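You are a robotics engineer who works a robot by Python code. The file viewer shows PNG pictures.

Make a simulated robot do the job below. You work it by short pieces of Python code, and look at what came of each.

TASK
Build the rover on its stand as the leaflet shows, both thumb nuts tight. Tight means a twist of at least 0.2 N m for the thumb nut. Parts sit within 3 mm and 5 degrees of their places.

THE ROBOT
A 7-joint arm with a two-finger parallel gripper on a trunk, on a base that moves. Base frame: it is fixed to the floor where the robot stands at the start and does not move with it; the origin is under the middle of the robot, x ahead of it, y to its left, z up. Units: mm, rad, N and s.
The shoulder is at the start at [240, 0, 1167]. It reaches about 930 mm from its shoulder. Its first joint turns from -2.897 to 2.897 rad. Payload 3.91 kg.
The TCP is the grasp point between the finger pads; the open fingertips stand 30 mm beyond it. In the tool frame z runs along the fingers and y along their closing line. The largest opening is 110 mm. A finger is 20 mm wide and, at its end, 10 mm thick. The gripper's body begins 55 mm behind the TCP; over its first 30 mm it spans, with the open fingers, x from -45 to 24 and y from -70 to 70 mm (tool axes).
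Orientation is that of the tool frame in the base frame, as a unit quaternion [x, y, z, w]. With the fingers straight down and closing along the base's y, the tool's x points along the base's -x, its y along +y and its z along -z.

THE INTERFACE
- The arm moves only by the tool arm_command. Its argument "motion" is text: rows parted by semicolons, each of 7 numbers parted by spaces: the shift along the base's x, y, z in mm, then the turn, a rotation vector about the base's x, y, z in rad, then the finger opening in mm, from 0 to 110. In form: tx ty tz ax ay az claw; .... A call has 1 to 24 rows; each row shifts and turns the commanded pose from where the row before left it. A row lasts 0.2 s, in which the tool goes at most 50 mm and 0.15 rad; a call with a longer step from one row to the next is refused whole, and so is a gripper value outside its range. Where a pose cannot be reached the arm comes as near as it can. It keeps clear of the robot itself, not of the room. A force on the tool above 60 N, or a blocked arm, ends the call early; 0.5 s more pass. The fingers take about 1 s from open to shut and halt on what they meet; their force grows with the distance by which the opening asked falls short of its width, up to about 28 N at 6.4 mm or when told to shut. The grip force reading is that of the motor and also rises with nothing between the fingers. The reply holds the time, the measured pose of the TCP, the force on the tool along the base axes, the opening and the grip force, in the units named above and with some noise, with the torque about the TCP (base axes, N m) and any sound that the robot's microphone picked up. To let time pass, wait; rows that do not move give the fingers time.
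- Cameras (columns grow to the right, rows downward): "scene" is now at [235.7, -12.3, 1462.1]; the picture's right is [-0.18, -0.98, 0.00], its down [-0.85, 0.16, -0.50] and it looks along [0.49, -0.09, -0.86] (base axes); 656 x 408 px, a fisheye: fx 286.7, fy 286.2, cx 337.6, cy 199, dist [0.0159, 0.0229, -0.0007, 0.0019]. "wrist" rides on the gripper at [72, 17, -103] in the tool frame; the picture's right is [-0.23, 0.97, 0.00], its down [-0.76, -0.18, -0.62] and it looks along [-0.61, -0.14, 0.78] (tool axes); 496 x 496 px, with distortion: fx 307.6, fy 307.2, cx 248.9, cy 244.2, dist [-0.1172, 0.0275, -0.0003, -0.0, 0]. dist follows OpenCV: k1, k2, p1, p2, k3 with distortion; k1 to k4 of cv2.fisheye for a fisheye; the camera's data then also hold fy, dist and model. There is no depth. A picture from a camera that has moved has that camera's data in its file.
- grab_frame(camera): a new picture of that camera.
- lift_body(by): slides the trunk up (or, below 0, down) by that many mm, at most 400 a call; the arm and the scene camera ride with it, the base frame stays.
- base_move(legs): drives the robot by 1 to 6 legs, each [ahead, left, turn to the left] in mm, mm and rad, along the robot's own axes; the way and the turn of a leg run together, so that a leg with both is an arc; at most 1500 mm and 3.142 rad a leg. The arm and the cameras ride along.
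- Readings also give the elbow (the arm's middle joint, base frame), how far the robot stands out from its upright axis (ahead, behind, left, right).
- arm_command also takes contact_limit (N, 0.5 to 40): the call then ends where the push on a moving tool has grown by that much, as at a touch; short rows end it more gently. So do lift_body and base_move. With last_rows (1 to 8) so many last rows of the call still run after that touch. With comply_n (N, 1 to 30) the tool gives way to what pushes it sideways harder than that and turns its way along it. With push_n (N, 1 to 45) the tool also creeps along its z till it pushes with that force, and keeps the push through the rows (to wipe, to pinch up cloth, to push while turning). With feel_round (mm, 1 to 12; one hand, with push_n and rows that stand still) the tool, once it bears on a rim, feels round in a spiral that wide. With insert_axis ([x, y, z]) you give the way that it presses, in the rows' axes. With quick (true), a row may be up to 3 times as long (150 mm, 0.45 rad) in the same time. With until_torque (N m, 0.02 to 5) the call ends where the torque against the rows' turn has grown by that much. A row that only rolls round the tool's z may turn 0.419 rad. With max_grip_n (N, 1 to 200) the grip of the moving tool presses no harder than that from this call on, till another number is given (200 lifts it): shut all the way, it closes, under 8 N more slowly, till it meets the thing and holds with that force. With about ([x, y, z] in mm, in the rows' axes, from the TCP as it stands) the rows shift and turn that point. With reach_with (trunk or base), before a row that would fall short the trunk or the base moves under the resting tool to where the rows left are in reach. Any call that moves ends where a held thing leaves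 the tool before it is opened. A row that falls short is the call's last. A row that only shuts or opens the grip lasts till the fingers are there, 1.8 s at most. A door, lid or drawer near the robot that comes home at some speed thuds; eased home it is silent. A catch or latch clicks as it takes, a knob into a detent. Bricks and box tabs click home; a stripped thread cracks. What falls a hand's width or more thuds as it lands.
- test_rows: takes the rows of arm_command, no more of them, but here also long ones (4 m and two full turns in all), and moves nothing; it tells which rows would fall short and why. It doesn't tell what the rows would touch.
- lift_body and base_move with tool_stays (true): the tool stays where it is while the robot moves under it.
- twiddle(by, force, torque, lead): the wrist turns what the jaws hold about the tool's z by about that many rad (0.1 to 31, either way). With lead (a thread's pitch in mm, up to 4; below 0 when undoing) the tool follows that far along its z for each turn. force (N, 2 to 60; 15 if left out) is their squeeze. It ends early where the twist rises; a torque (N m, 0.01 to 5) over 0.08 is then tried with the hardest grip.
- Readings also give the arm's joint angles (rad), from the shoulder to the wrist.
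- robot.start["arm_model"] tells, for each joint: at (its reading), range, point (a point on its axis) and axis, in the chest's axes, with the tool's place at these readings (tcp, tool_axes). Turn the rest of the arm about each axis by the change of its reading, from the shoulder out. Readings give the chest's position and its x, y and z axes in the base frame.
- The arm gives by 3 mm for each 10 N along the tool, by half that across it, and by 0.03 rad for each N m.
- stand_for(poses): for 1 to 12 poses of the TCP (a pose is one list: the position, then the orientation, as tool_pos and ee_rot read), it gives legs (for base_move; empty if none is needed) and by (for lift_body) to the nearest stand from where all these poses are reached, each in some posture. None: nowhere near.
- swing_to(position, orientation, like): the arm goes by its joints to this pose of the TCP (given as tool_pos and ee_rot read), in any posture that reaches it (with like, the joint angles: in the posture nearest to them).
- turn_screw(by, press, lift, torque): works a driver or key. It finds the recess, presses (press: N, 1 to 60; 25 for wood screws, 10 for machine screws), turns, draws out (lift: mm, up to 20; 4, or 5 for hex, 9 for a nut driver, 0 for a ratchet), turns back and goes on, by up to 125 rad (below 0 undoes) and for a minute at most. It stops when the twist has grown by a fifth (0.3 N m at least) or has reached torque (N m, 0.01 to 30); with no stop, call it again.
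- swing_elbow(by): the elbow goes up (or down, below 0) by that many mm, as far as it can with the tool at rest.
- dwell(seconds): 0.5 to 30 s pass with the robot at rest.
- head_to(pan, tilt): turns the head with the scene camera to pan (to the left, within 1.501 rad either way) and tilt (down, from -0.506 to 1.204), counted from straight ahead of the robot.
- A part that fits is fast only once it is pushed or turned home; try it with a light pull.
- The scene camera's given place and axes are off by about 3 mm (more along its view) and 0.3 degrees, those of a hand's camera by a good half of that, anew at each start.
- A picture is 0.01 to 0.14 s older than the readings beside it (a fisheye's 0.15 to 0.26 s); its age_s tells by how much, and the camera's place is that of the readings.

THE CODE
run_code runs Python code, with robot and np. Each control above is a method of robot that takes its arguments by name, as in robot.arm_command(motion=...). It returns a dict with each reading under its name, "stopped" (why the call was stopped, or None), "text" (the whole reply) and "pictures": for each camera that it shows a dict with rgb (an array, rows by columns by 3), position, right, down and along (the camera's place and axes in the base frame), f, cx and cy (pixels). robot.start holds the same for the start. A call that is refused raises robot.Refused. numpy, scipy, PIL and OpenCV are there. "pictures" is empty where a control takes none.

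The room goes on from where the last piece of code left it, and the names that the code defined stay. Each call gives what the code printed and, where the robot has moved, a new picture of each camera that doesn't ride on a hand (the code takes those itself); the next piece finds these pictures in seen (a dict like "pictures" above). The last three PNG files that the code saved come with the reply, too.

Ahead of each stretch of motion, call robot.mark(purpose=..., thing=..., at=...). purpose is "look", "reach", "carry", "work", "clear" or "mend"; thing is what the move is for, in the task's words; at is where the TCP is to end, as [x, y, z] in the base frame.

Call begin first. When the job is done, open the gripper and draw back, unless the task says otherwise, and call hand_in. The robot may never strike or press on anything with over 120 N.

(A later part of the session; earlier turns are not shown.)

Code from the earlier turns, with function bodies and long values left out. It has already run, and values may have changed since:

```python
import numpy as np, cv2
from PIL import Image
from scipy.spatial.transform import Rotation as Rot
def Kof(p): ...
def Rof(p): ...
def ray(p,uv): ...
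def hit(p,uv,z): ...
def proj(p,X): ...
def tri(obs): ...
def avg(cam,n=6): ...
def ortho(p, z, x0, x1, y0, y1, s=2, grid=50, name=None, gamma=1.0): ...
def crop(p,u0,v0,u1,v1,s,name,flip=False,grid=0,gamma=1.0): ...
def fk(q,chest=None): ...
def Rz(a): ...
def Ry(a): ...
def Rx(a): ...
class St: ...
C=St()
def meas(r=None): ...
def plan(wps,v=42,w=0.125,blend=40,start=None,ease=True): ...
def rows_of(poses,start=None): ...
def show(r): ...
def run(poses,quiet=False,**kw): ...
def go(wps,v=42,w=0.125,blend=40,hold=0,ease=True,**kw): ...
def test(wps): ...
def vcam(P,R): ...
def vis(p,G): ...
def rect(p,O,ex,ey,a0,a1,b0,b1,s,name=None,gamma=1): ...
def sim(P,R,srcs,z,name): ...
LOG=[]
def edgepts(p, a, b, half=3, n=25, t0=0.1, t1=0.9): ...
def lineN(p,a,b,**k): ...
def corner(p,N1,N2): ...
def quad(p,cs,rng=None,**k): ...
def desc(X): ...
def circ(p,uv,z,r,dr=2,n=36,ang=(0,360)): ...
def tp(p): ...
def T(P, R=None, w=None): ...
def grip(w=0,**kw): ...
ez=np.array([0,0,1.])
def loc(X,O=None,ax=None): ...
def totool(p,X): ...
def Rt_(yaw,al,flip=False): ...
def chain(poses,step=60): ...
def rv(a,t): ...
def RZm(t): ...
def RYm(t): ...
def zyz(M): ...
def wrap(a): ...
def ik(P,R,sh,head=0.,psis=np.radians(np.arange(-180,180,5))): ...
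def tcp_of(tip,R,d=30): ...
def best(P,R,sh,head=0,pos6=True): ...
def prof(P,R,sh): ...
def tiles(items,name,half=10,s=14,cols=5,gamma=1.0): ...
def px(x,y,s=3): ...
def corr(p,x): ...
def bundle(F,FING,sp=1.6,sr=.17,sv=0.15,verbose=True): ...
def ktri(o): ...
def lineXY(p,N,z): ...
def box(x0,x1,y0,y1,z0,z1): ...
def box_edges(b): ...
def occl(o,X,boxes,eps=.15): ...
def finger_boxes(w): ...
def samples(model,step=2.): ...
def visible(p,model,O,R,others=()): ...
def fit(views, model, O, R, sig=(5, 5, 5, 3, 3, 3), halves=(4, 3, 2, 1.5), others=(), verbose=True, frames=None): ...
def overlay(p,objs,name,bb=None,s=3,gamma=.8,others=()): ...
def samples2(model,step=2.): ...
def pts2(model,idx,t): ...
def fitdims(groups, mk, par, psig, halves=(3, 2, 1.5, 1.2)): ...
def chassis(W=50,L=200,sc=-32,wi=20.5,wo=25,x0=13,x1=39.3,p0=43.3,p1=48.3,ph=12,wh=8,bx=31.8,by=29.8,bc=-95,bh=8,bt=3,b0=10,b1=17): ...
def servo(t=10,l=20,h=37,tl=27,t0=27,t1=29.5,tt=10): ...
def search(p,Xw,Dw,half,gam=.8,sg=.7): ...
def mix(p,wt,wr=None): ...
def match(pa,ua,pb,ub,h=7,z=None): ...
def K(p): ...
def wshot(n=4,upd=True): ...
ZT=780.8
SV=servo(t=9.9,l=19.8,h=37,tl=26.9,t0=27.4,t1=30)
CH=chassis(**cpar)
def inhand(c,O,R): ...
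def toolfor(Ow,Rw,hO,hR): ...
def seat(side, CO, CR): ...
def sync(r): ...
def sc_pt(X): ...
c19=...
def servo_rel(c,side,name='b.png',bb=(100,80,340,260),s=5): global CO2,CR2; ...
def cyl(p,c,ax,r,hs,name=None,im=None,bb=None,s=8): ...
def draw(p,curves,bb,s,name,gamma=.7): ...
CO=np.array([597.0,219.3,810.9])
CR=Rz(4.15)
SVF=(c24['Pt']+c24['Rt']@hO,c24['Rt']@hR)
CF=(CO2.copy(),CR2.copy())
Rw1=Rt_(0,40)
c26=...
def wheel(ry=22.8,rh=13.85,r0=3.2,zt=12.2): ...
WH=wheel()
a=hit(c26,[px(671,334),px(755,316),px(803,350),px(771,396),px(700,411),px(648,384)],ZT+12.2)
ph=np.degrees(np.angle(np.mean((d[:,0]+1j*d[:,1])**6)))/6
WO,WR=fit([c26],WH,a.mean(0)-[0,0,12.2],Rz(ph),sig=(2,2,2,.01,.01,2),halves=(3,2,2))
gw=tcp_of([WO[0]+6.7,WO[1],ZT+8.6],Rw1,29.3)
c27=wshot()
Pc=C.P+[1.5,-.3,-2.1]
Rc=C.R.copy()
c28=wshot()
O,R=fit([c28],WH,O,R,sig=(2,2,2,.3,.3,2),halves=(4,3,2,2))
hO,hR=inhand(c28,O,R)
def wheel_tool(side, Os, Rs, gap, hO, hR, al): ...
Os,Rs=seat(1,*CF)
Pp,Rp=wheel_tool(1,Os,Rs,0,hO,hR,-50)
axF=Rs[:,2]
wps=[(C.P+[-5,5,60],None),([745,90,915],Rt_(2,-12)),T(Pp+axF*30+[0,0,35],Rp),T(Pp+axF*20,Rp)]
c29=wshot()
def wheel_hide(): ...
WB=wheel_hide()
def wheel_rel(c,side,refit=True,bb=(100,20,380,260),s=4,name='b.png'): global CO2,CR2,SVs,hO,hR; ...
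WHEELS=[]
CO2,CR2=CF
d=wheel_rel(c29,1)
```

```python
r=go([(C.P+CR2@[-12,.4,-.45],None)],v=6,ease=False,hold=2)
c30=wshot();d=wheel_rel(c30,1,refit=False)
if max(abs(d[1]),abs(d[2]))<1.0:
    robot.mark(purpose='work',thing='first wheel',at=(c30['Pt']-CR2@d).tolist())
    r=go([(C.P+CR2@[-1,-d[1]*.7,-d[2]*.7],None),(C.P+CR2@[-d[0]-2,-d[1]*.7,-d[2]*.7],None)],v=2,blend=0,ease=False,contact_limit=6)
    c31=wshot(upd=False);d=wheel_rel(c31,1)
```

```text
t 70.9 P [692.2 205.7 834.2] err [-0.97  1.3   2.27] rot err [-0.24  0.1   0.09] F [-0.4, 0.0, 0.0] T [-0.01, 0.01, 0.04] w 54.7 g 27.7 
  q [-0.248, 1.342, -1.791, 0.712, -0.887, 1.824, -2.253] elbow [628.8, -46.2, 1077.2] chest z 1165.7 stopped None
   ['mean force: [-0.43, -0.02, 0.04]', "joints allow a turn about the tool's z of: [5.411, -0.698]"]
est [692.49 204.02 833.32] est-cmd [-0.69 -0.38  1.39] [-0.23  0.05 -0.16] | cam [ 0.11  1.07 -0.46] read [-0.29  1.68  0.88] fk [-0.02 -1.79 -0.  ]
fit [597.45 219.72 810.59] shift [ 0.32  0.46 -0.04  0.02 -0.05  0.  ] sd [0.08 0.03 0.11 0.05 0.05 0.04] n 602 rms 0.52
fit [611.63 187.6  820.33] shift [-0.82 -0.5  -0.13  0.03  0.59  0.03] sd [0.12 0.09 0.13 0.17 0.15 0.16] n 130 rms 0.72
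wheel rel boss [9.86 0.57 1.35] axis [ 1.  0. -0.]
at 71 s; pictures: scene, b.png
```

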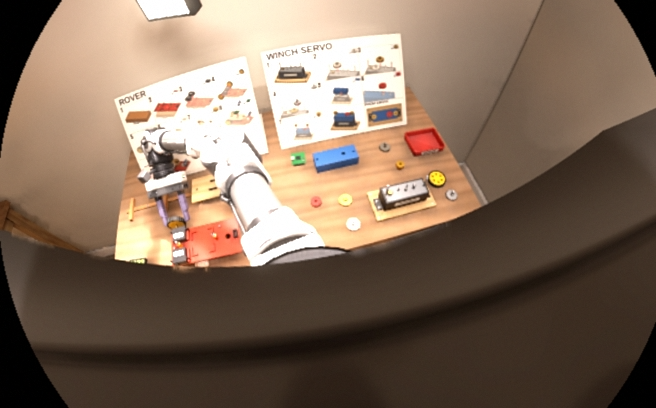

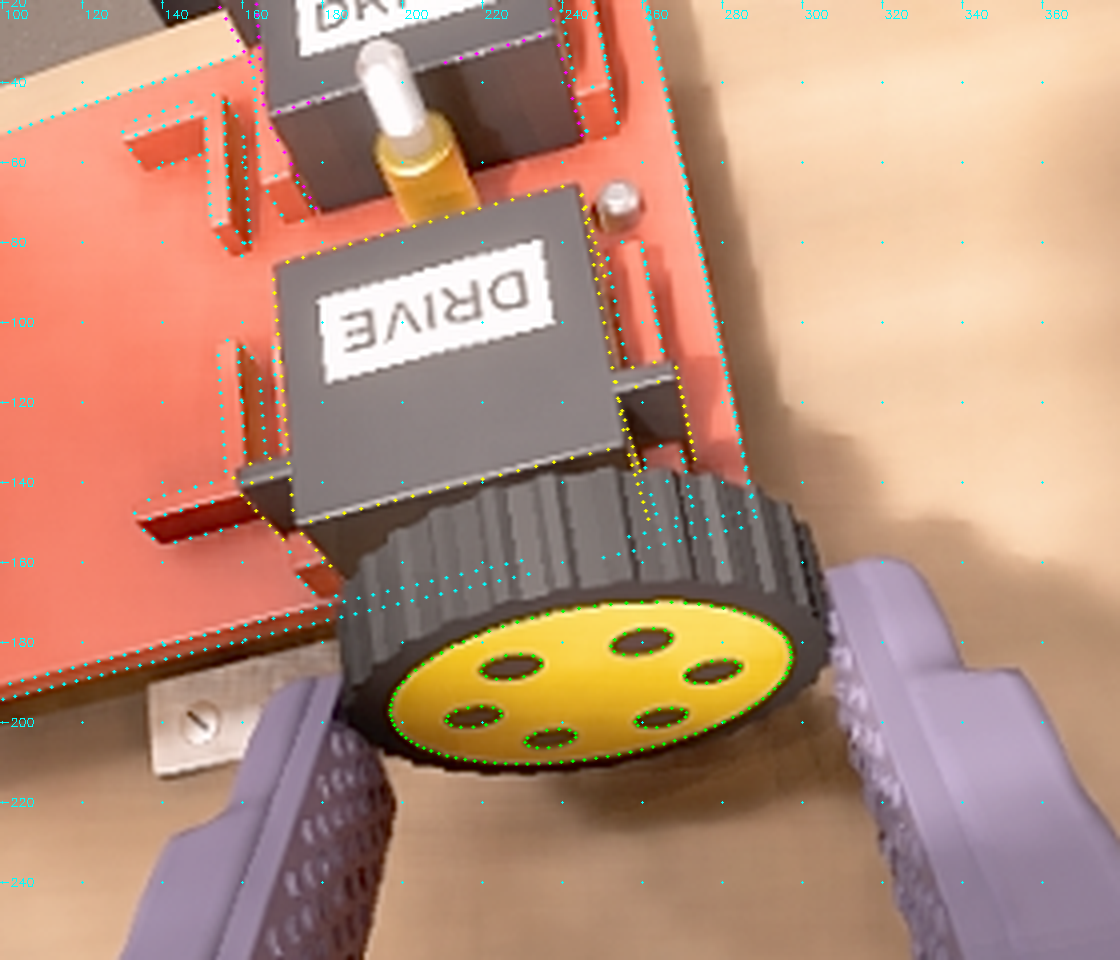

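```python
robot.mark(purpose='work',thing='first wheel',at=(c30['Pt']-CR2@d).tolist())
r=go([(C.P+CR2@[-.5,-.55,-1.4],None),(C.P+CR2@[-d[0]-2,-.55,-1.4],None)],v=1.6,blend=0,ease=False,contact_limit=6)
c31=wshot(upd=False);d=wheel_rel(c31,1)
```

```text
t 72.6 P [689.6 202.7 831.1] err [0. 0. 0.] rot err [0. 0. 0.] F [0.1, 0.7, 1.7] T [-0.01, 0.04, -0.02] w 54.7 g 28.0 
  q [-0.23, 1.34, -1.791, 0.745, -0.89, 1.808, -2.241] elbow [629.7, -54.1, 1076.7] chest z 1165.7 stopped stopped in row 6: the force on the tool changed by as much as was asked; the commanded pose now lies on the row's line, as far along as the tool got
   ["joints allow a turn about the tool's z of: [5.411, -0.698]", "stopped in row 6: the force on the tool changed by as much as was asked; the commanded pose now lies on the row's line, as far along as the tool got"]
est [689.45 201.96 831.42] est-cmd [-0.15 -0.74  0.32] [-0.    0.11 -0.04] | cam [-0.62  1.29  0.6 ] read [ 0.15  0.74 -0.32] fk [ 0.27 -1.41 -0.12]
fit [657.58 199.96 819.35] shift [ 0.01  0.    0.02 -0.    0.02  0.01] sd [0.1  0.06 0.27 0.27 0.11 0.11] n 171 rms 0.25
fit [597.05 219.18 810.21] shift [-0.4  -0.54 -0.38  0.03 -0.02 -0.21] sd [0.08 0.03 0.12 0.06 0.05 0.04] n 537 rms 0.47
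fit [610.75 186.95 819.99] shift [-1.19 -0.56 -0.07  0.07  0.54 -0.22] sd [0.12 0.08 0.13 0.17 0.16 0.16] n 124 rms 0.77
wheel rel boss [ 7.59 -0.15 -0.4 ] axis [ 1.  0. -0.]
at 73 s; pictures: scene, b.png
```

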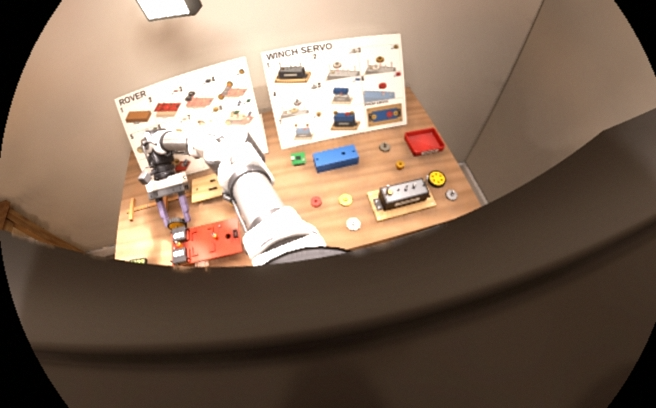

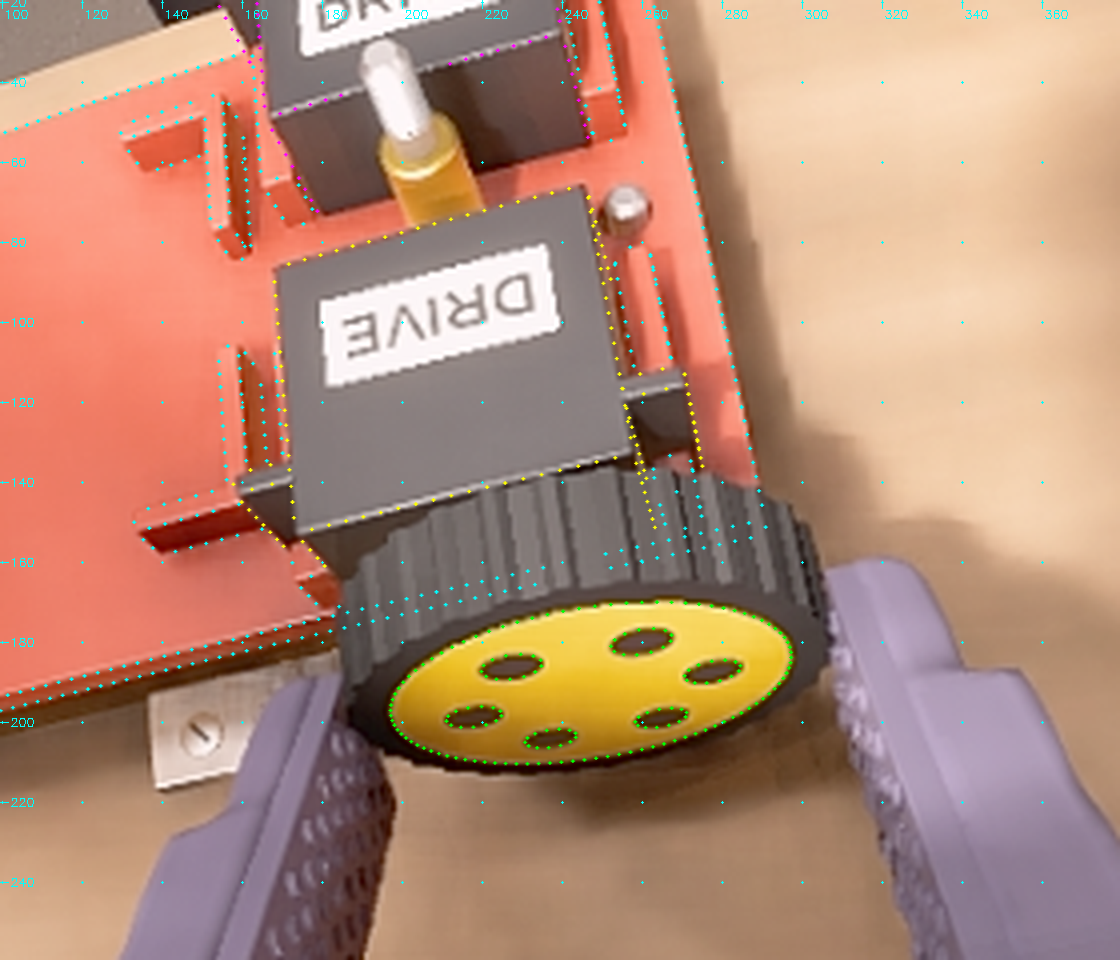

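```python
axF=CR2[:,0]
r=run([(C.P.copy(),C.R.copy(),44.)]*3,push_n=18,feel_round=2.5,insert_axis=(-axF).tolist())
c32=wshot(upd=False);d=wheel_rel(c32,1)
```

```text
t 75.3 P [679.7 202.9 834.6] err [0. 0. 0.] rot err [0. 0. 0.] F [1.6, -0.3, -0.2] T [0.03, -0.01, -0.02] w 54.6 g 28.3 
  q [-0.183, 1.353, -1.791, 0.853, -0.902, 1.759, -2.183] elbow [636.8, -69.5, 1079.6] chest z 1165.7 stopped stopped in row 3: it sank and bears again, or is held from two sides; the commanded pose is now the measured one
   ['mean force: [7.31, 2.54, 1.71]', "joints allow a turn about the tool's z of: [5.411, -0.873]", 'the tool went since the first touch: [-8.3, 0.0, 2.3]', 'heard: snap', 'stopped in row 3: it sank and bears again, or is held from two sides; the commanded pose is now the measured one']
est [681.   201.52 834.22] est-cmd [ 1.3  -1.38 -0.38] [-0.04 -0.01 -0.21] | cam [ 0.33  0.68 -1.  ] read [-1.3   1.38  0.38] fk [ 0.85 -1.55  0.31]
fit [650.36 199.69 821.53] shift [ 0.94 -0.01  0.16  0.63  1.17  0.48] sd [0.09 0.06 0.27 0.28 0.11 0.11] n 171 rms 0.25
fit [597.12 218.86 810.61] shift [ 0.07 -0.32  0.39  0.01  0.02 -0.01] sd [0.08 0.03 0.12 0.06 0.05 0.04] n 547 rms 0.55
fit [610.31 186.61 820.57] shift [-1.7  -0.58  0.12  0.12  0.23 -0.07] sd [0.12 0.1  0.15 0.18 0.19 0.2 ] n 92 rms 0.88
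wheel rel boss [0.86 0.3  1.01] axis [1. 0. 0.]
at 75 s; pictures: scene, b.png
```

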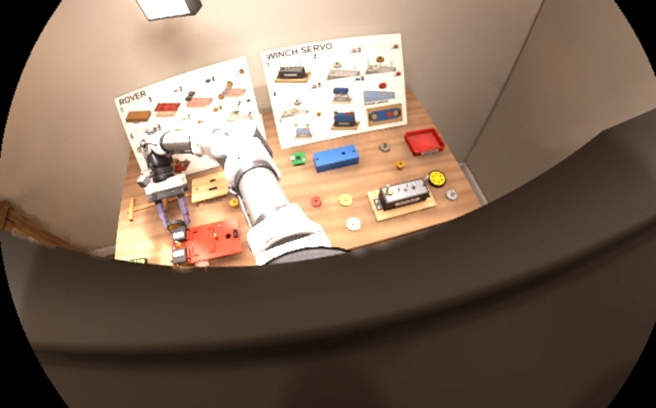

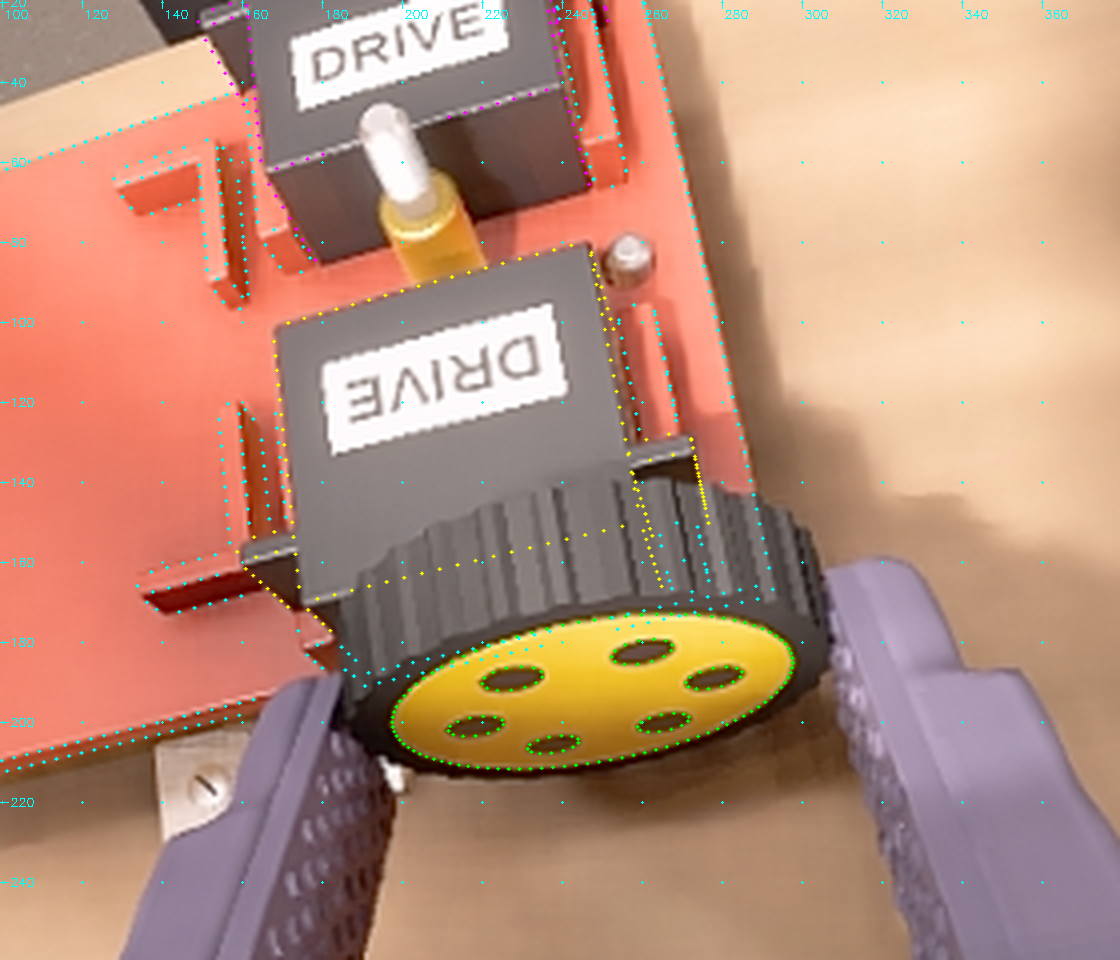

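```python
WFar=(c32['Pt']+c32['Rt']@hO,c32['Rt']@hR)
S3=avg('scene',12)
crop(S3,350,110,500,230,9,'a.png',grid=10,gamma=.7)
print(hit(S3,[(467,163),(485,200)],80))
w2=np.array([690,-549,ZT]);Rw2=Rt_(-90,-25);gw=tcp_of(w2+[0,9,6],Rw2,29.3);print(gw)
P0=C.P.copy();hov=gw+[0,0,85]
wps=[(P0+[15,0,65],None,70),([690,-150,960],Rt_(-40,-30),70),([690,-480,965],Rt_(-82,-25)),(hov,Rw2,70)]
Rn=Rt_(4.2,65);Pn=tcp_of(CO+CR@[-52.6-6,-22.6,1],Rn,29.3)
test(wps+[(gw,Rw2),(gw+[0,0,120],Rw2),([620,-200,950],Rt_(-45,15)),([520,100,900],Rt_(0,55)),(Pn+[-25,0,0],Rn),(Pn,Rn)])
```

```text
[[ 1195.36 -1201.42    80.  ]
 [  912.61 -1203.05    80.  ]]
[ 690.   -552.38  813.35]
would fall short: row 8, 9, 10 (row 8: joint 4 at its end (1 is at the shoulder); short by 307.0 mm and 0.995 rad; another posture of the arm reaches the last pose; with reach_with the robot looks for a place from which the rows are in reach)
at 75 s; pictures: scene, a.png
```

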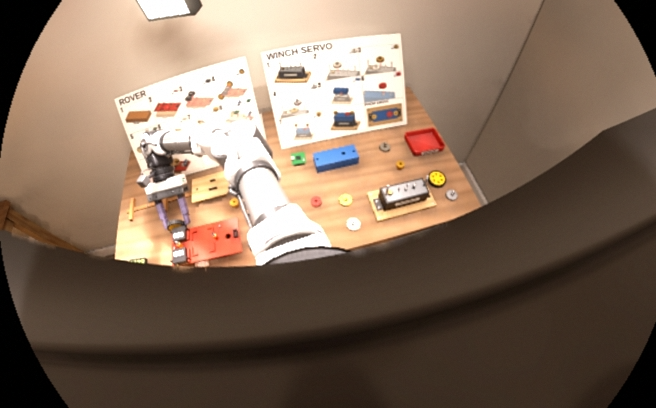

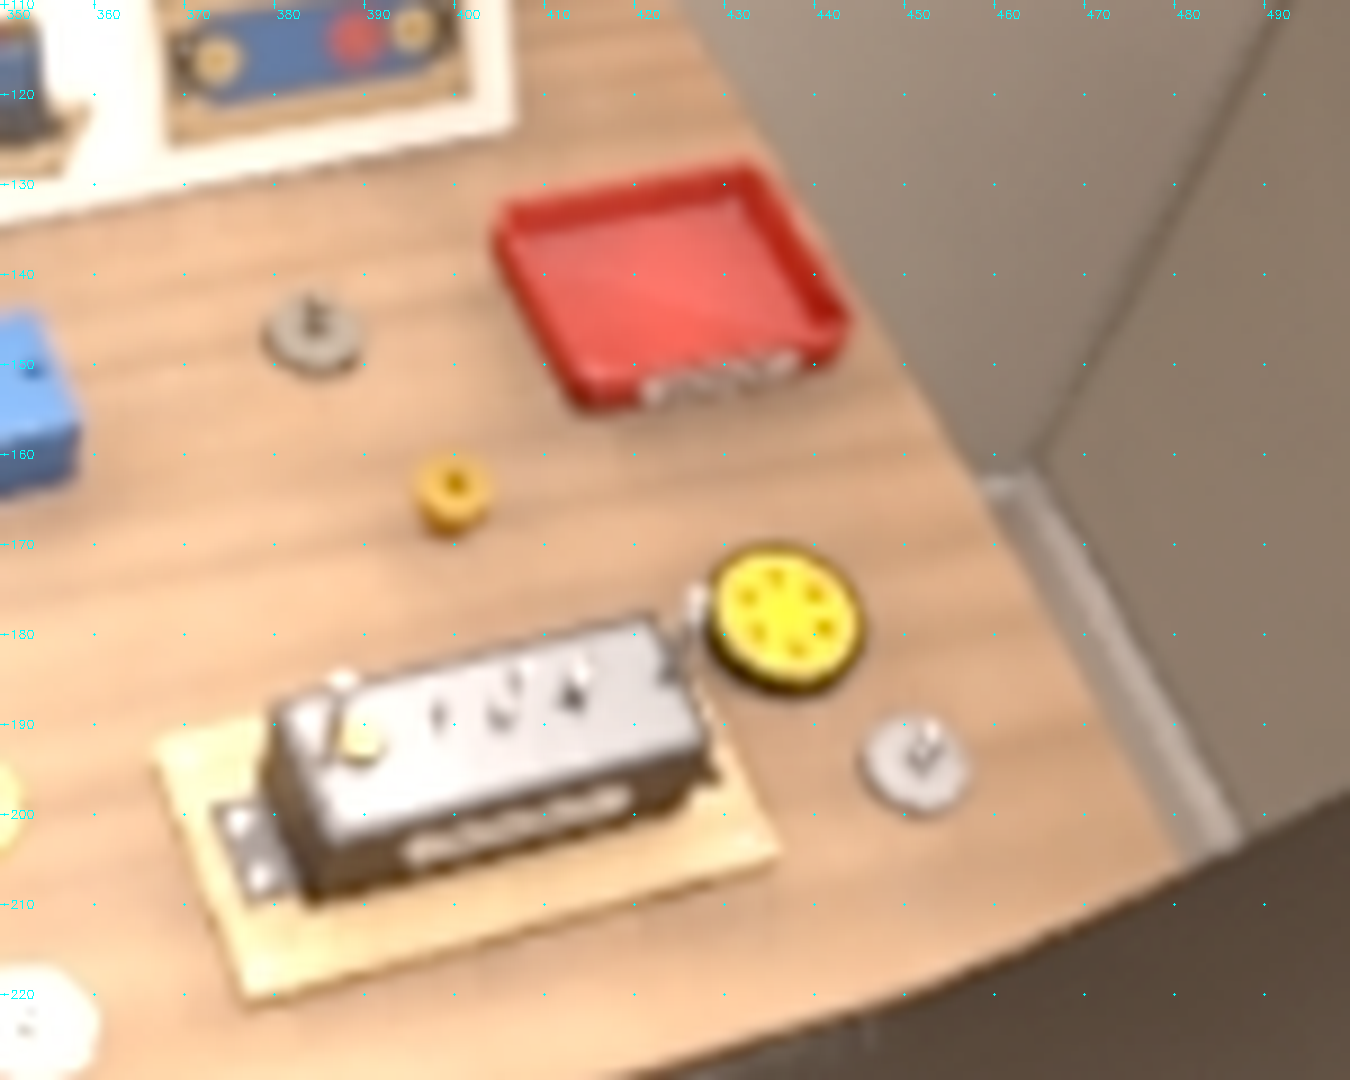

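```python
back=[([700,-250,955],Rt_(-55,-5)),([640,90,940],Rt_(-15,20)),([515,190,905],Rt_(2,55))]
test(wps+[(gw,Rw2),(gw+[0,0,120],Rw2)]+back+[(Pn+[-22,0,0],Rn),(Pn,Rn)]);print(Pn)
for al in (55,60,65,70):
    Rn_=Rt_(4.2,al);print(al,prof(tcp_of(CO+CR@[-80,-22.6,1],Rn_,29.3),Rn_,[298,-166,1167]))
```

```text
every row is in reach
[513.71 190.57 824.28]
55  0.03  0.13  0.24  0.36  0.25  0.09 -0.10 -0.33 -0.58 -0.33 -0.10  0.09  0.20  0.04 -0.10 -0.18 -0.22
60 -0.02  0.09  0.21  0.34  0.22  0.06 -0.12 -0.34 -0.58 -0.34 -0.12  0.06  0.12 -0.04 -0.16 -0.22 -0.22
65 -0.06  0.06  0.19  0.32  0.19  0.04 -0.14 -0.35 -0.58 -0.35 -0.14  0.04  0.04 -0.11 -0.22 -0.27 -0.24
70 -0.09  0.04  0.17  0.29  0.16  0.01 -0.16 -0.36 -0.58 -0.36 -0.16  0.01 -0.04 -0.18 -0.28 -0.31 -0.26
at 75 s; pictures: scene
```

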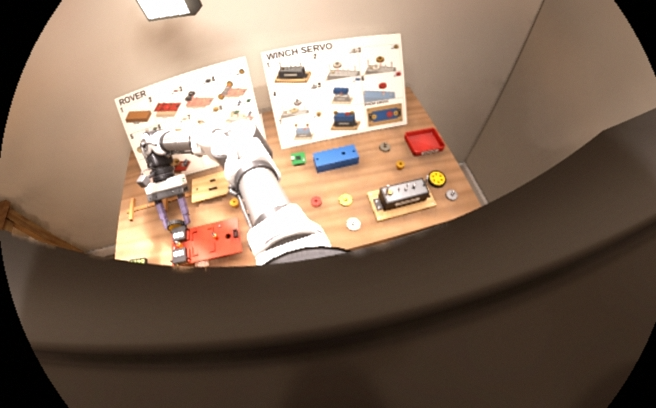

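```python
Rw2=Rt_(-92,-34);gw=tcp_of(w2+[0,7.3,7.8],Rw2,29.3);hov=gw+[0,0,80]
wps=[(P0+[12,0,65],None,70),([690,-150,950],Rt_(-40,-35),70),([690,-470,950],Rt_(-84,-34)),(hov,Rw2,70)]
Rn=Rt_(4.2,56);Pn=tcp_of(CO+CR@[-52.6-8,-22.6,-7],Rn,29.3)
t=test(wps+[(gw,Rw2),(gw+[0,0,120],Rw2)]+back+[(Pn+[-22,0,0],Rn),(Pn,Rn)])
if 'every row' in t['text']:
    robot.mark(purpose='clear',thing='first wheel',at=wps[0][0].tolist())
    r=run([(P0,C.R.copy(),68.),(P0,C.R.copy(),68.)])
    if r['width']>62:
        robot.mark(purpose='reach',thing='second wheel',at=gw.tolist())
        r=go(wps,v=46,blend=45,hold=1)
        c33=wshot()
        draw(c33,cyl(c33,w2,ez,[27.7,27.7,22.8],[0,12,12.2]),(0,0,496,330),3,'a.png')
```

```text
every row is in reach
t 76.3 P [679.7 203.3 833.9] err [ 0.   0.4 -0.7] rot err [-0.    0.05  0.  ] F [-0.7, 0.6, -0.9] T [0.01, 0.01, 0.02] w 67.7 g 0.1 
  q [-0.183, 1.351, -1.791, 0.859, -0.902, 1.758, -2.18] elbow [639.3, -70.8, 1080.4] chest z 1165.7 stopped None
   ['mean force: [1.06, 0.26, -0.12]', "joints allow a turn about the tool's z of: [5.411, -0.873]"]
t 80.8 P [ 691.8 -558.3  891.3] err [ 2.37 -0.23 -1.59] rot err [ 0.23  0.17 -0.24] F [0.1, 0.1, -0.6] T [0.01, 0.0, 0.02] w 69.6 g 0.0 
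  q [1.464, 1.56, -1.859, 1.129, -0.887, 1.524, -1.97] elbow [371.8, -519.5, 1153.7] chest z 1163.7 stopped None
   ["joints allow a turn about the tool's z of: [5.236, -1.047]"]
est [ 689.58 -559.18  890.86] est-cmd [ 0.15 -1.1  -2.03] [ 0.33  0.16 -0.34] | cam [ 2.05  0.37 -0.42] read [2.22 0.88 0.44] fk [-2.64 -0.98 -0.39]
at 81 s; pictures: scene, a.png
```

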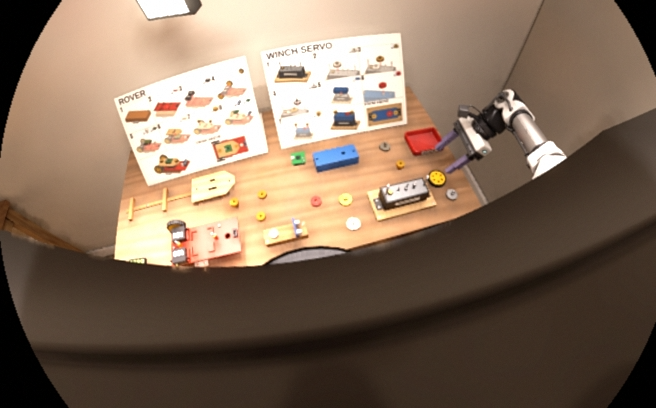

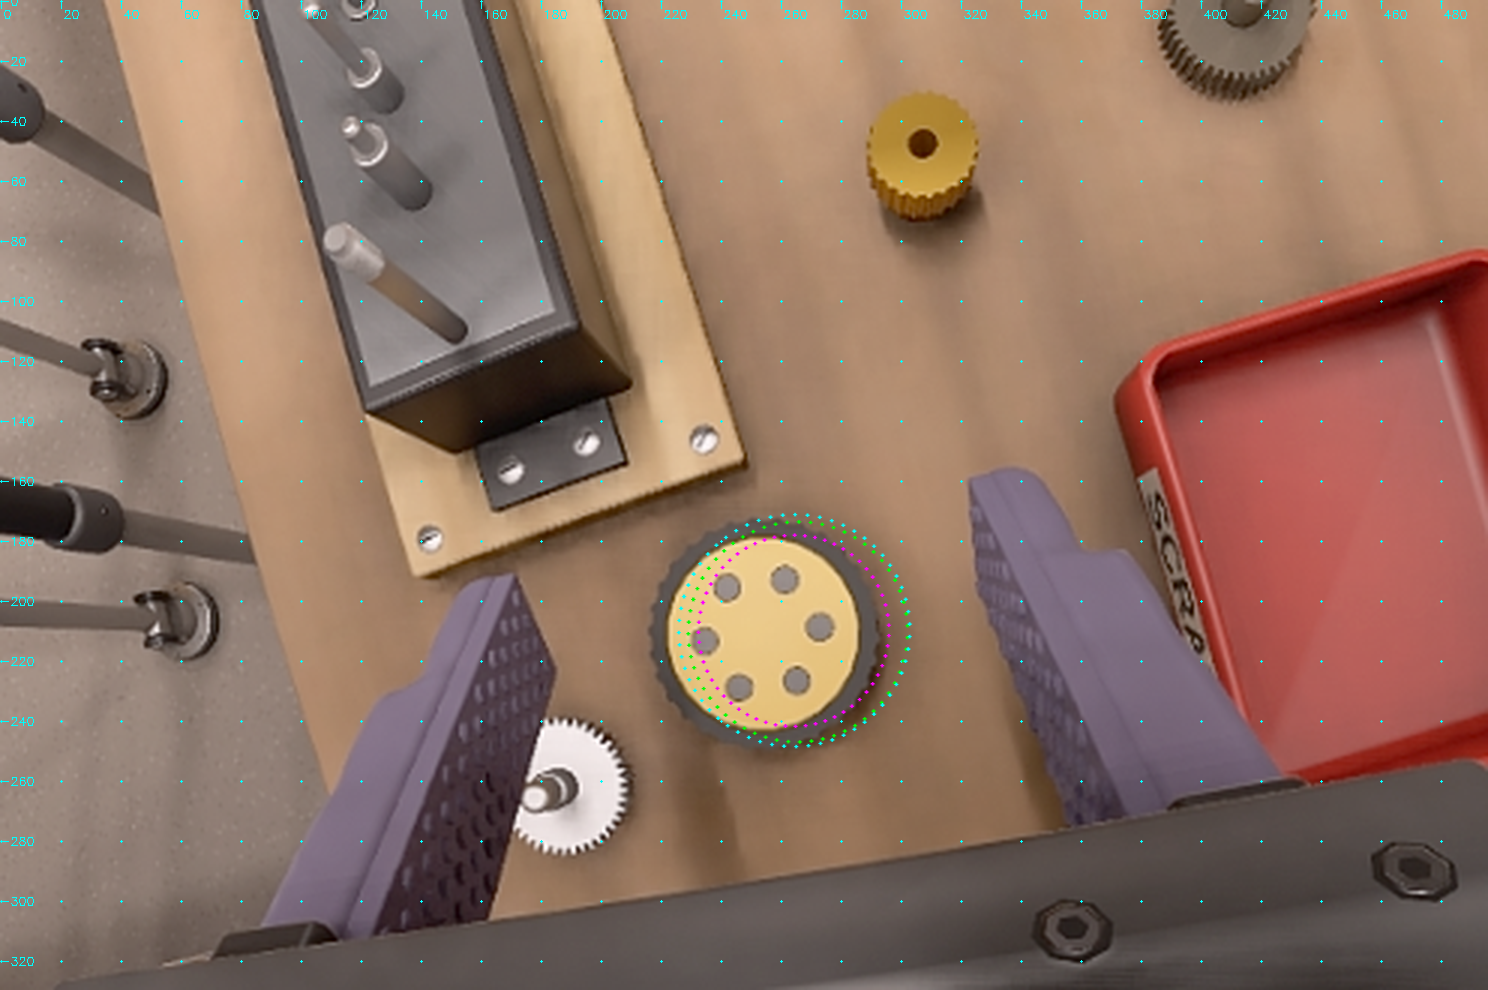

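```python
a=hit(c33,[px(726,587),px(784,579),px(819,627),px(796,680),px(739,688),px(704,640)],ZT+12.2);d=a-a.mean(0);ph=np.degrees(np.angle(np.mean((d[:,0]+1j*d[:,1])**6)))/6;print(a.mean(0),np.linalg.norm(d,axis=1),ph)
WO,WR=fit([c33],WH,a.mean(0)-[0,0,12.2],Rz(ph),sig=(2,2,2,.01,.01,2),halves=(3,2,2))
print('gear',circ(c33,px(566,787),ZT+8,16,dr=2,ang=(-100,100)))
def foot(c,P,R,w,name,x0,x1,y0,y1,z,s=7,zmax=25):
    im=ortho(c,z,x0,x1,y0,y1,s=s,grid=10)
    for sg in (-1,1):
        for zt in np.arange(30,-30,-3):
            th=10 if zt>5 else 16
            for xx in (-10,10):
                for yy in (w/2,w/2+th):
                    X=P+R@[xx,sg*yy,zt]
                    if X[2]<ZT+zmax: cv2.circle(im,(int((y1-X[1])*s),int((x1-X[0])*s)),3,(0,255,0) if X[2]<ZT+12 else (0,0,255),-1)
    Image.fromarray(im).save(name)
Rw2=Rt_(-98,-34);gw=tcp_of(WO+Rz(-98)@[-7.3,0,7.9],Rw2,29.3);print(gw,Rw2[:,2])
foot(c33,gw,Rw2,64,'o.png',600,750,-620,-480,ZT+9,zmax=35)
print(C.last['chest axes'],C.last['chest position'],C.last['robot x, y, heading'])
```

```text
[ 682.59 -547.94  793.  ] [14.05 14.08 13.94 13.93 14.14 13.97] -6.1438962403636905
fit [ 682.74 -548.05  781.55] shift [ 0.15 -0.11  0.75 -0.    0.   -0.01] sd [0.06 0.05 0.35 0.01 0.01 0.3 ] n 171 rms 0.43
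gear (array([ 622.99, -573.63,  788.8 ]), np.float64(32.63))
[ 681.47 -557.05  813.74] [ 0.08  0.55 -0.83]
[[1.0, -0.0001, 0.0], [0.0001, 1.0, 0.0], [0.0, 0.0, 1.0]] [200.8, -166.3, 1163.7] [58.2, -166.2, -0.004]
at 81 s; pictures: o.png
```

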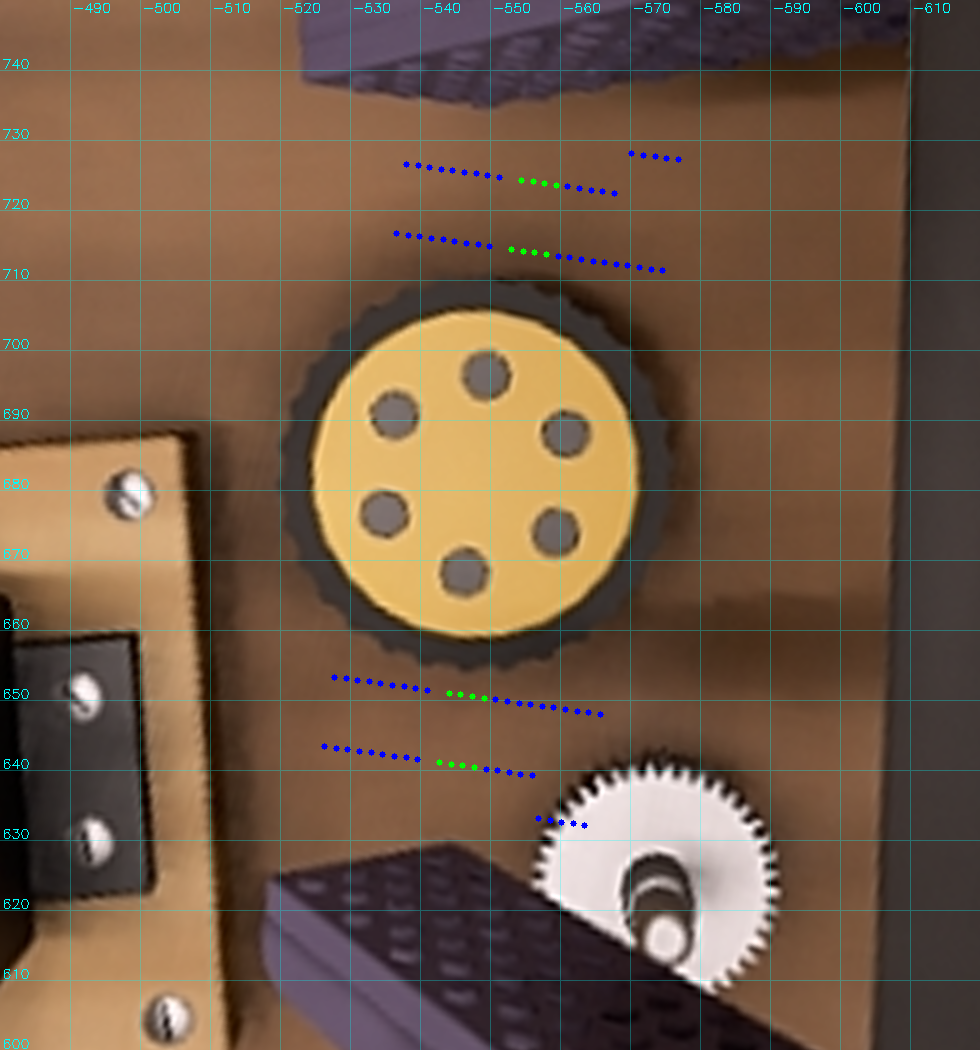

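```python
def wshot(n=4,upd=True):
    p=avg('wrist',n);r=C.last;p['P'],p['R']=meas();p['Pc']=C.P.copy();p['Rc']=C.R.copy();p['w']=r['width'];p['r']={k:v for k,v in r.items() if k not in('pictures','text')}
    H=np.array(r['chest axes']).T;H=Rot.from_matrix(H).as_matrix();Pf,Rf,_,_=fk(r['joint angles'],np.zeros(3));p['Pf'],p['Rf']=np.array(r['chest position'])+H@Pf,H@Rf
    p['Pt'],p['Rt']=tp(p);LOG.append(p);q=K(p)
    if upd: C.dP=q['Pt']-C.P;C.dR=q['Rt']@C.R.T
    print('est',q['Pt'],'est-cmd',q['Pt']-C.P,np.degrees(Rot.from_matrix(q['Rt']@C.R.T).as_rotvec()),'| cam',p['Pt']-q['Pt'],'read',p['P']-q['Pt'],'fk',p['Pf']-q['Pt'])
    return q
c33=wshot()
WO,WR=fit([c33],WH,WO,WR,sig=(3,3,2,.01,.01,2),halves=(4,3,2,2))
Rw2=Rt_(-101,-34);gw=tcp_of([*(WO+Rz(-101)@[-7.3,0,0])[:2],ZT+8.1],Rw2,29.3)
r=go([T(gw+[0,0,30],Rw2,65),T(gw+[0,0,3],Rw2,64.5)],v=22,hold=1,blend=0)
c34=wshot()
O,R=fit([c34],WH,WO,WR,sig=(2,2,2,.01,.01,1),halves=(4,3,2,2))
dd=(c34['Pt']+c34['Rt'][:,2]*29.3-O)@Rz(-101);print('tip rel wheel',dd)
draw(c34,cyl(c34,O,ez,[27.7,27.7,22.8],[0,12,12.2]),(100,80,400,300),5,'a.png')
```

```text
est [ 691.76 -557.81  890.86] est-cmd [ 2.33  0.26 -2.03] [ 0.33  0.16 -0.2 ] | cam [-0.13 -1.   -0.42] read [ 0.04 -0.49  0.44] fk [ 0.49  0.98 -0.39]
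fit [ 684.89 -546.7   781.57] shift [ 2.15  1.35  0.03 -0.    0.    0.13] sd [0.06 0.05 0.35 0.01 0.01 0.3 ] n 171 rms 0.43
t 82.5 P [ 681.  -555.4  818.8] err [0.18 0.48 0.58] rot err [ 0.4  -0.06  0.13] F [0.3, 0.2, 0.2] T [0.0, 0.02, 0.0] w 64.8 g 0.0 
  q [1.515, 1.457, -1.909, 1.159, -0.939, 1.363, -1.901] elbow [353.1, -520.7, 1111.8] chest z 1163.7 stopped None
   ["joints allow a turn about the tool's z of: [5.236, -1.222]"]
est [ 681.26 -554.54  817.84] est-cmd [ 0.43  1.35 -0.39] [0.39 0.02 0.19] | cam [-0.27  0.   -0.37] read [-0.26 -0.86  0.96] fk [ 0.41  0.79 -0.44]
fit [ 685.04 -546.21  781.28] shift [ 0.15  0.49 -0.29  0.    0.    0.38] sd [0.03 0.03 0.16 0.01 0.01 0.27] n 171 rms 0.66
tip rel wheel [-7.53 -2.18 12.29]
at 83 s; pictures: scene, a.png
```

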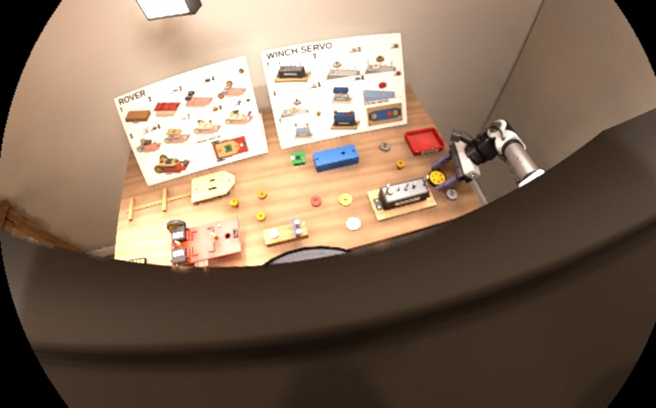

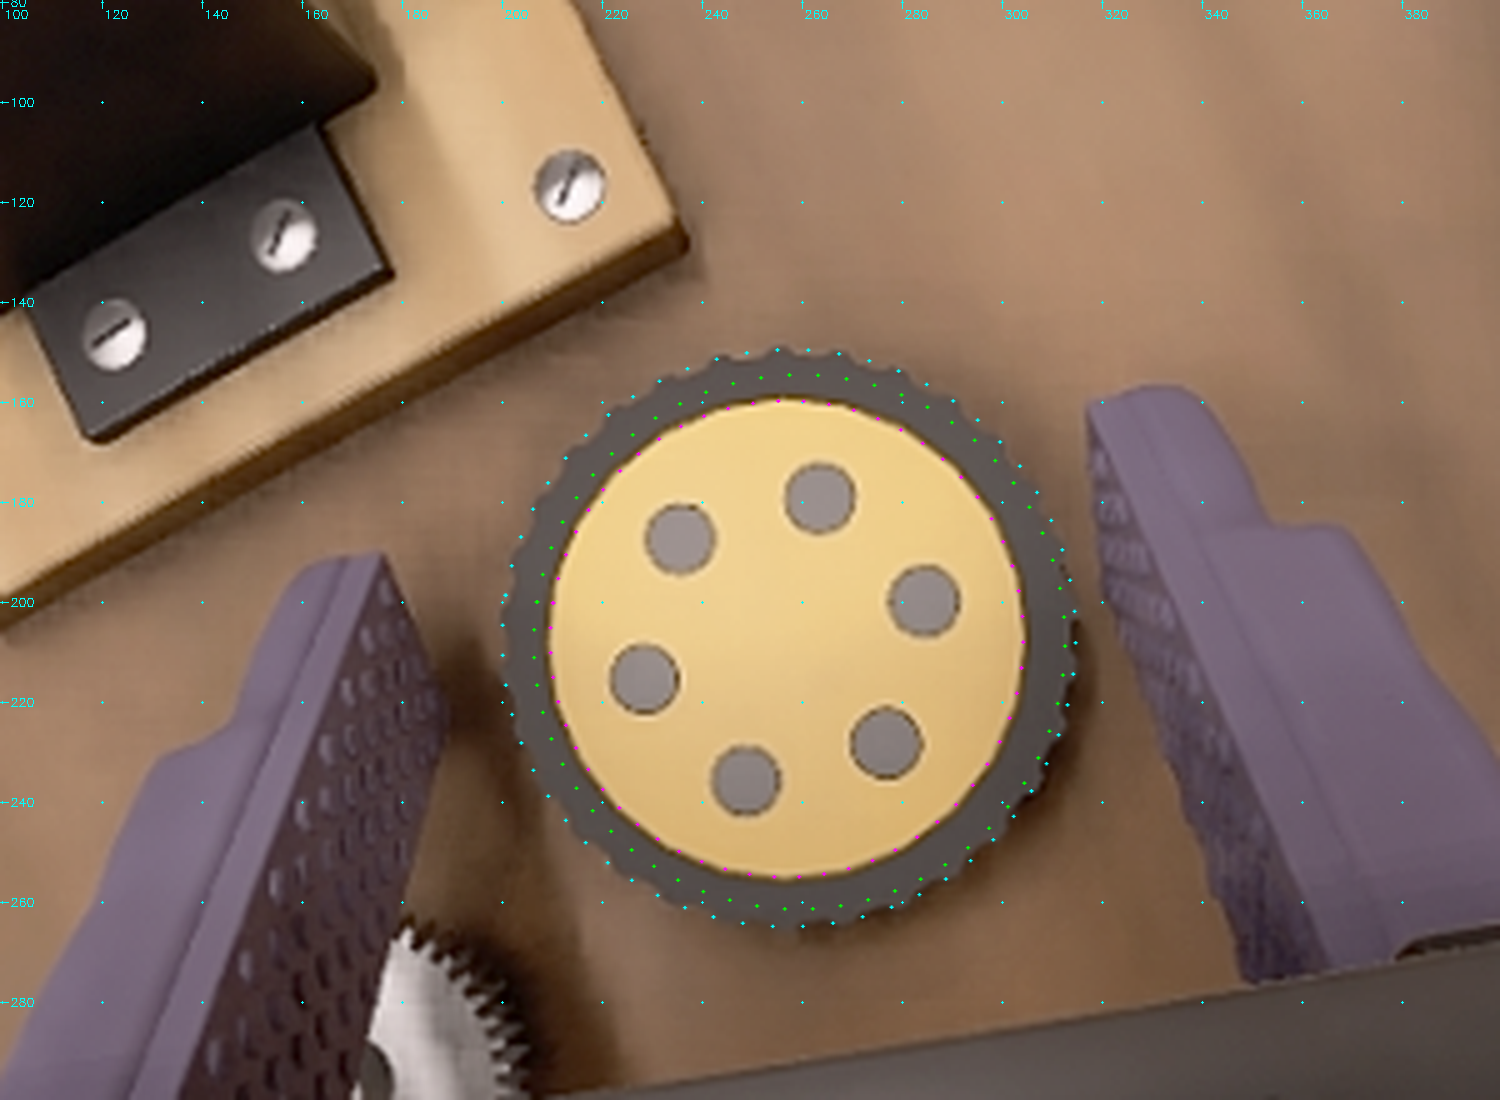

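```python
Pc=C.P+Rz(-101)@[0,2.1,-3.6];Rc=C.R.copy()
r=run([(Pc,Rc,64.5),(Pc,Rc,60.),(Pc,Rc,44.),(Pc,Rc,44.),(Pc,Rc,44.)])
c35=wshot()
O,R=fit([c35],WH,O,R,sig=(2,2,1,.2,.2,2),halves=(4,3,2,2))
dd=(c35['Pt']+c35['Rt'][:,2]*29.3-O)@Rz(-101);print('tip rel wheel',dd)
draw(c35,cyl(c35,O,R[:,2],[27.7,27.7,22.8],[0,12,12.2]),(100,80,400,300),5,'a.png')
hO,hR=inhand(c35,O,R)
CN=(np.array([594.6,220.6,809.2]),Rz(4.3))
Os,Rs=seat(-1,*CN);Pp,Rp=wheel_tool(-1,Os,Rs,0,hO,hR,56);print(Pp,Rp[:,2]);axN=Rs[:,2]
wps=[(C.P+[0,-5,125],None),([700,-250,955],Rt_(-55,-5)),([640,90,940],Rt_(-15,20)),([505,190,900],Rt_(2,52)),(Pp+axN*24+[0,0,26],Rp)]
test(wps+[(Pp+axN*12,Rp),(Pp,Rp)])
```

```text
t 84.2 P [ 684.2 -556.8  814.2] err [ 1.31 -0.52 -0.42] rot err [0.36 0.04 0.07] F [0.0, -0.4, 0.4] T [0.01, 0.01, 0.05] w 54.9 g 27.8 
  q [1.503, 1.45, -1.909, 1.138, -0.941, 1.363, -1.908] elbow [361.5, -518.6, 1110.2] chest z 1163.7 stopped None
   ['mean force: [0.43, -0.02, -0.04]', "joints allow a turn about the tool's z of: [5.236, -1.047]"]
est [ 684.35 -556.17  814.22] est-cmd [ 1.47  0.11 -0.41] [0.29 0.02 0.12] | cam [-0.04 -0.36  0.35] read [-0.15 -0.63 -0.02] fk [ 0.4   0.64 -0.28]
fit [ 686.28 -547.21  781.16] shift [ 1.24 -1.   -0.12  0.01 -0.01  0.09] sd [0.05 0.05 0.16 0.2  0.2  0.26] n 171 rms 0.69
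tip rel wheel [-7.21 -0.21  8.77]
[510.84 191.41 828.31] [ 0.83  0.06 -0.56]
every row is in reach
at 84 s; pictures: scene, a.png
```

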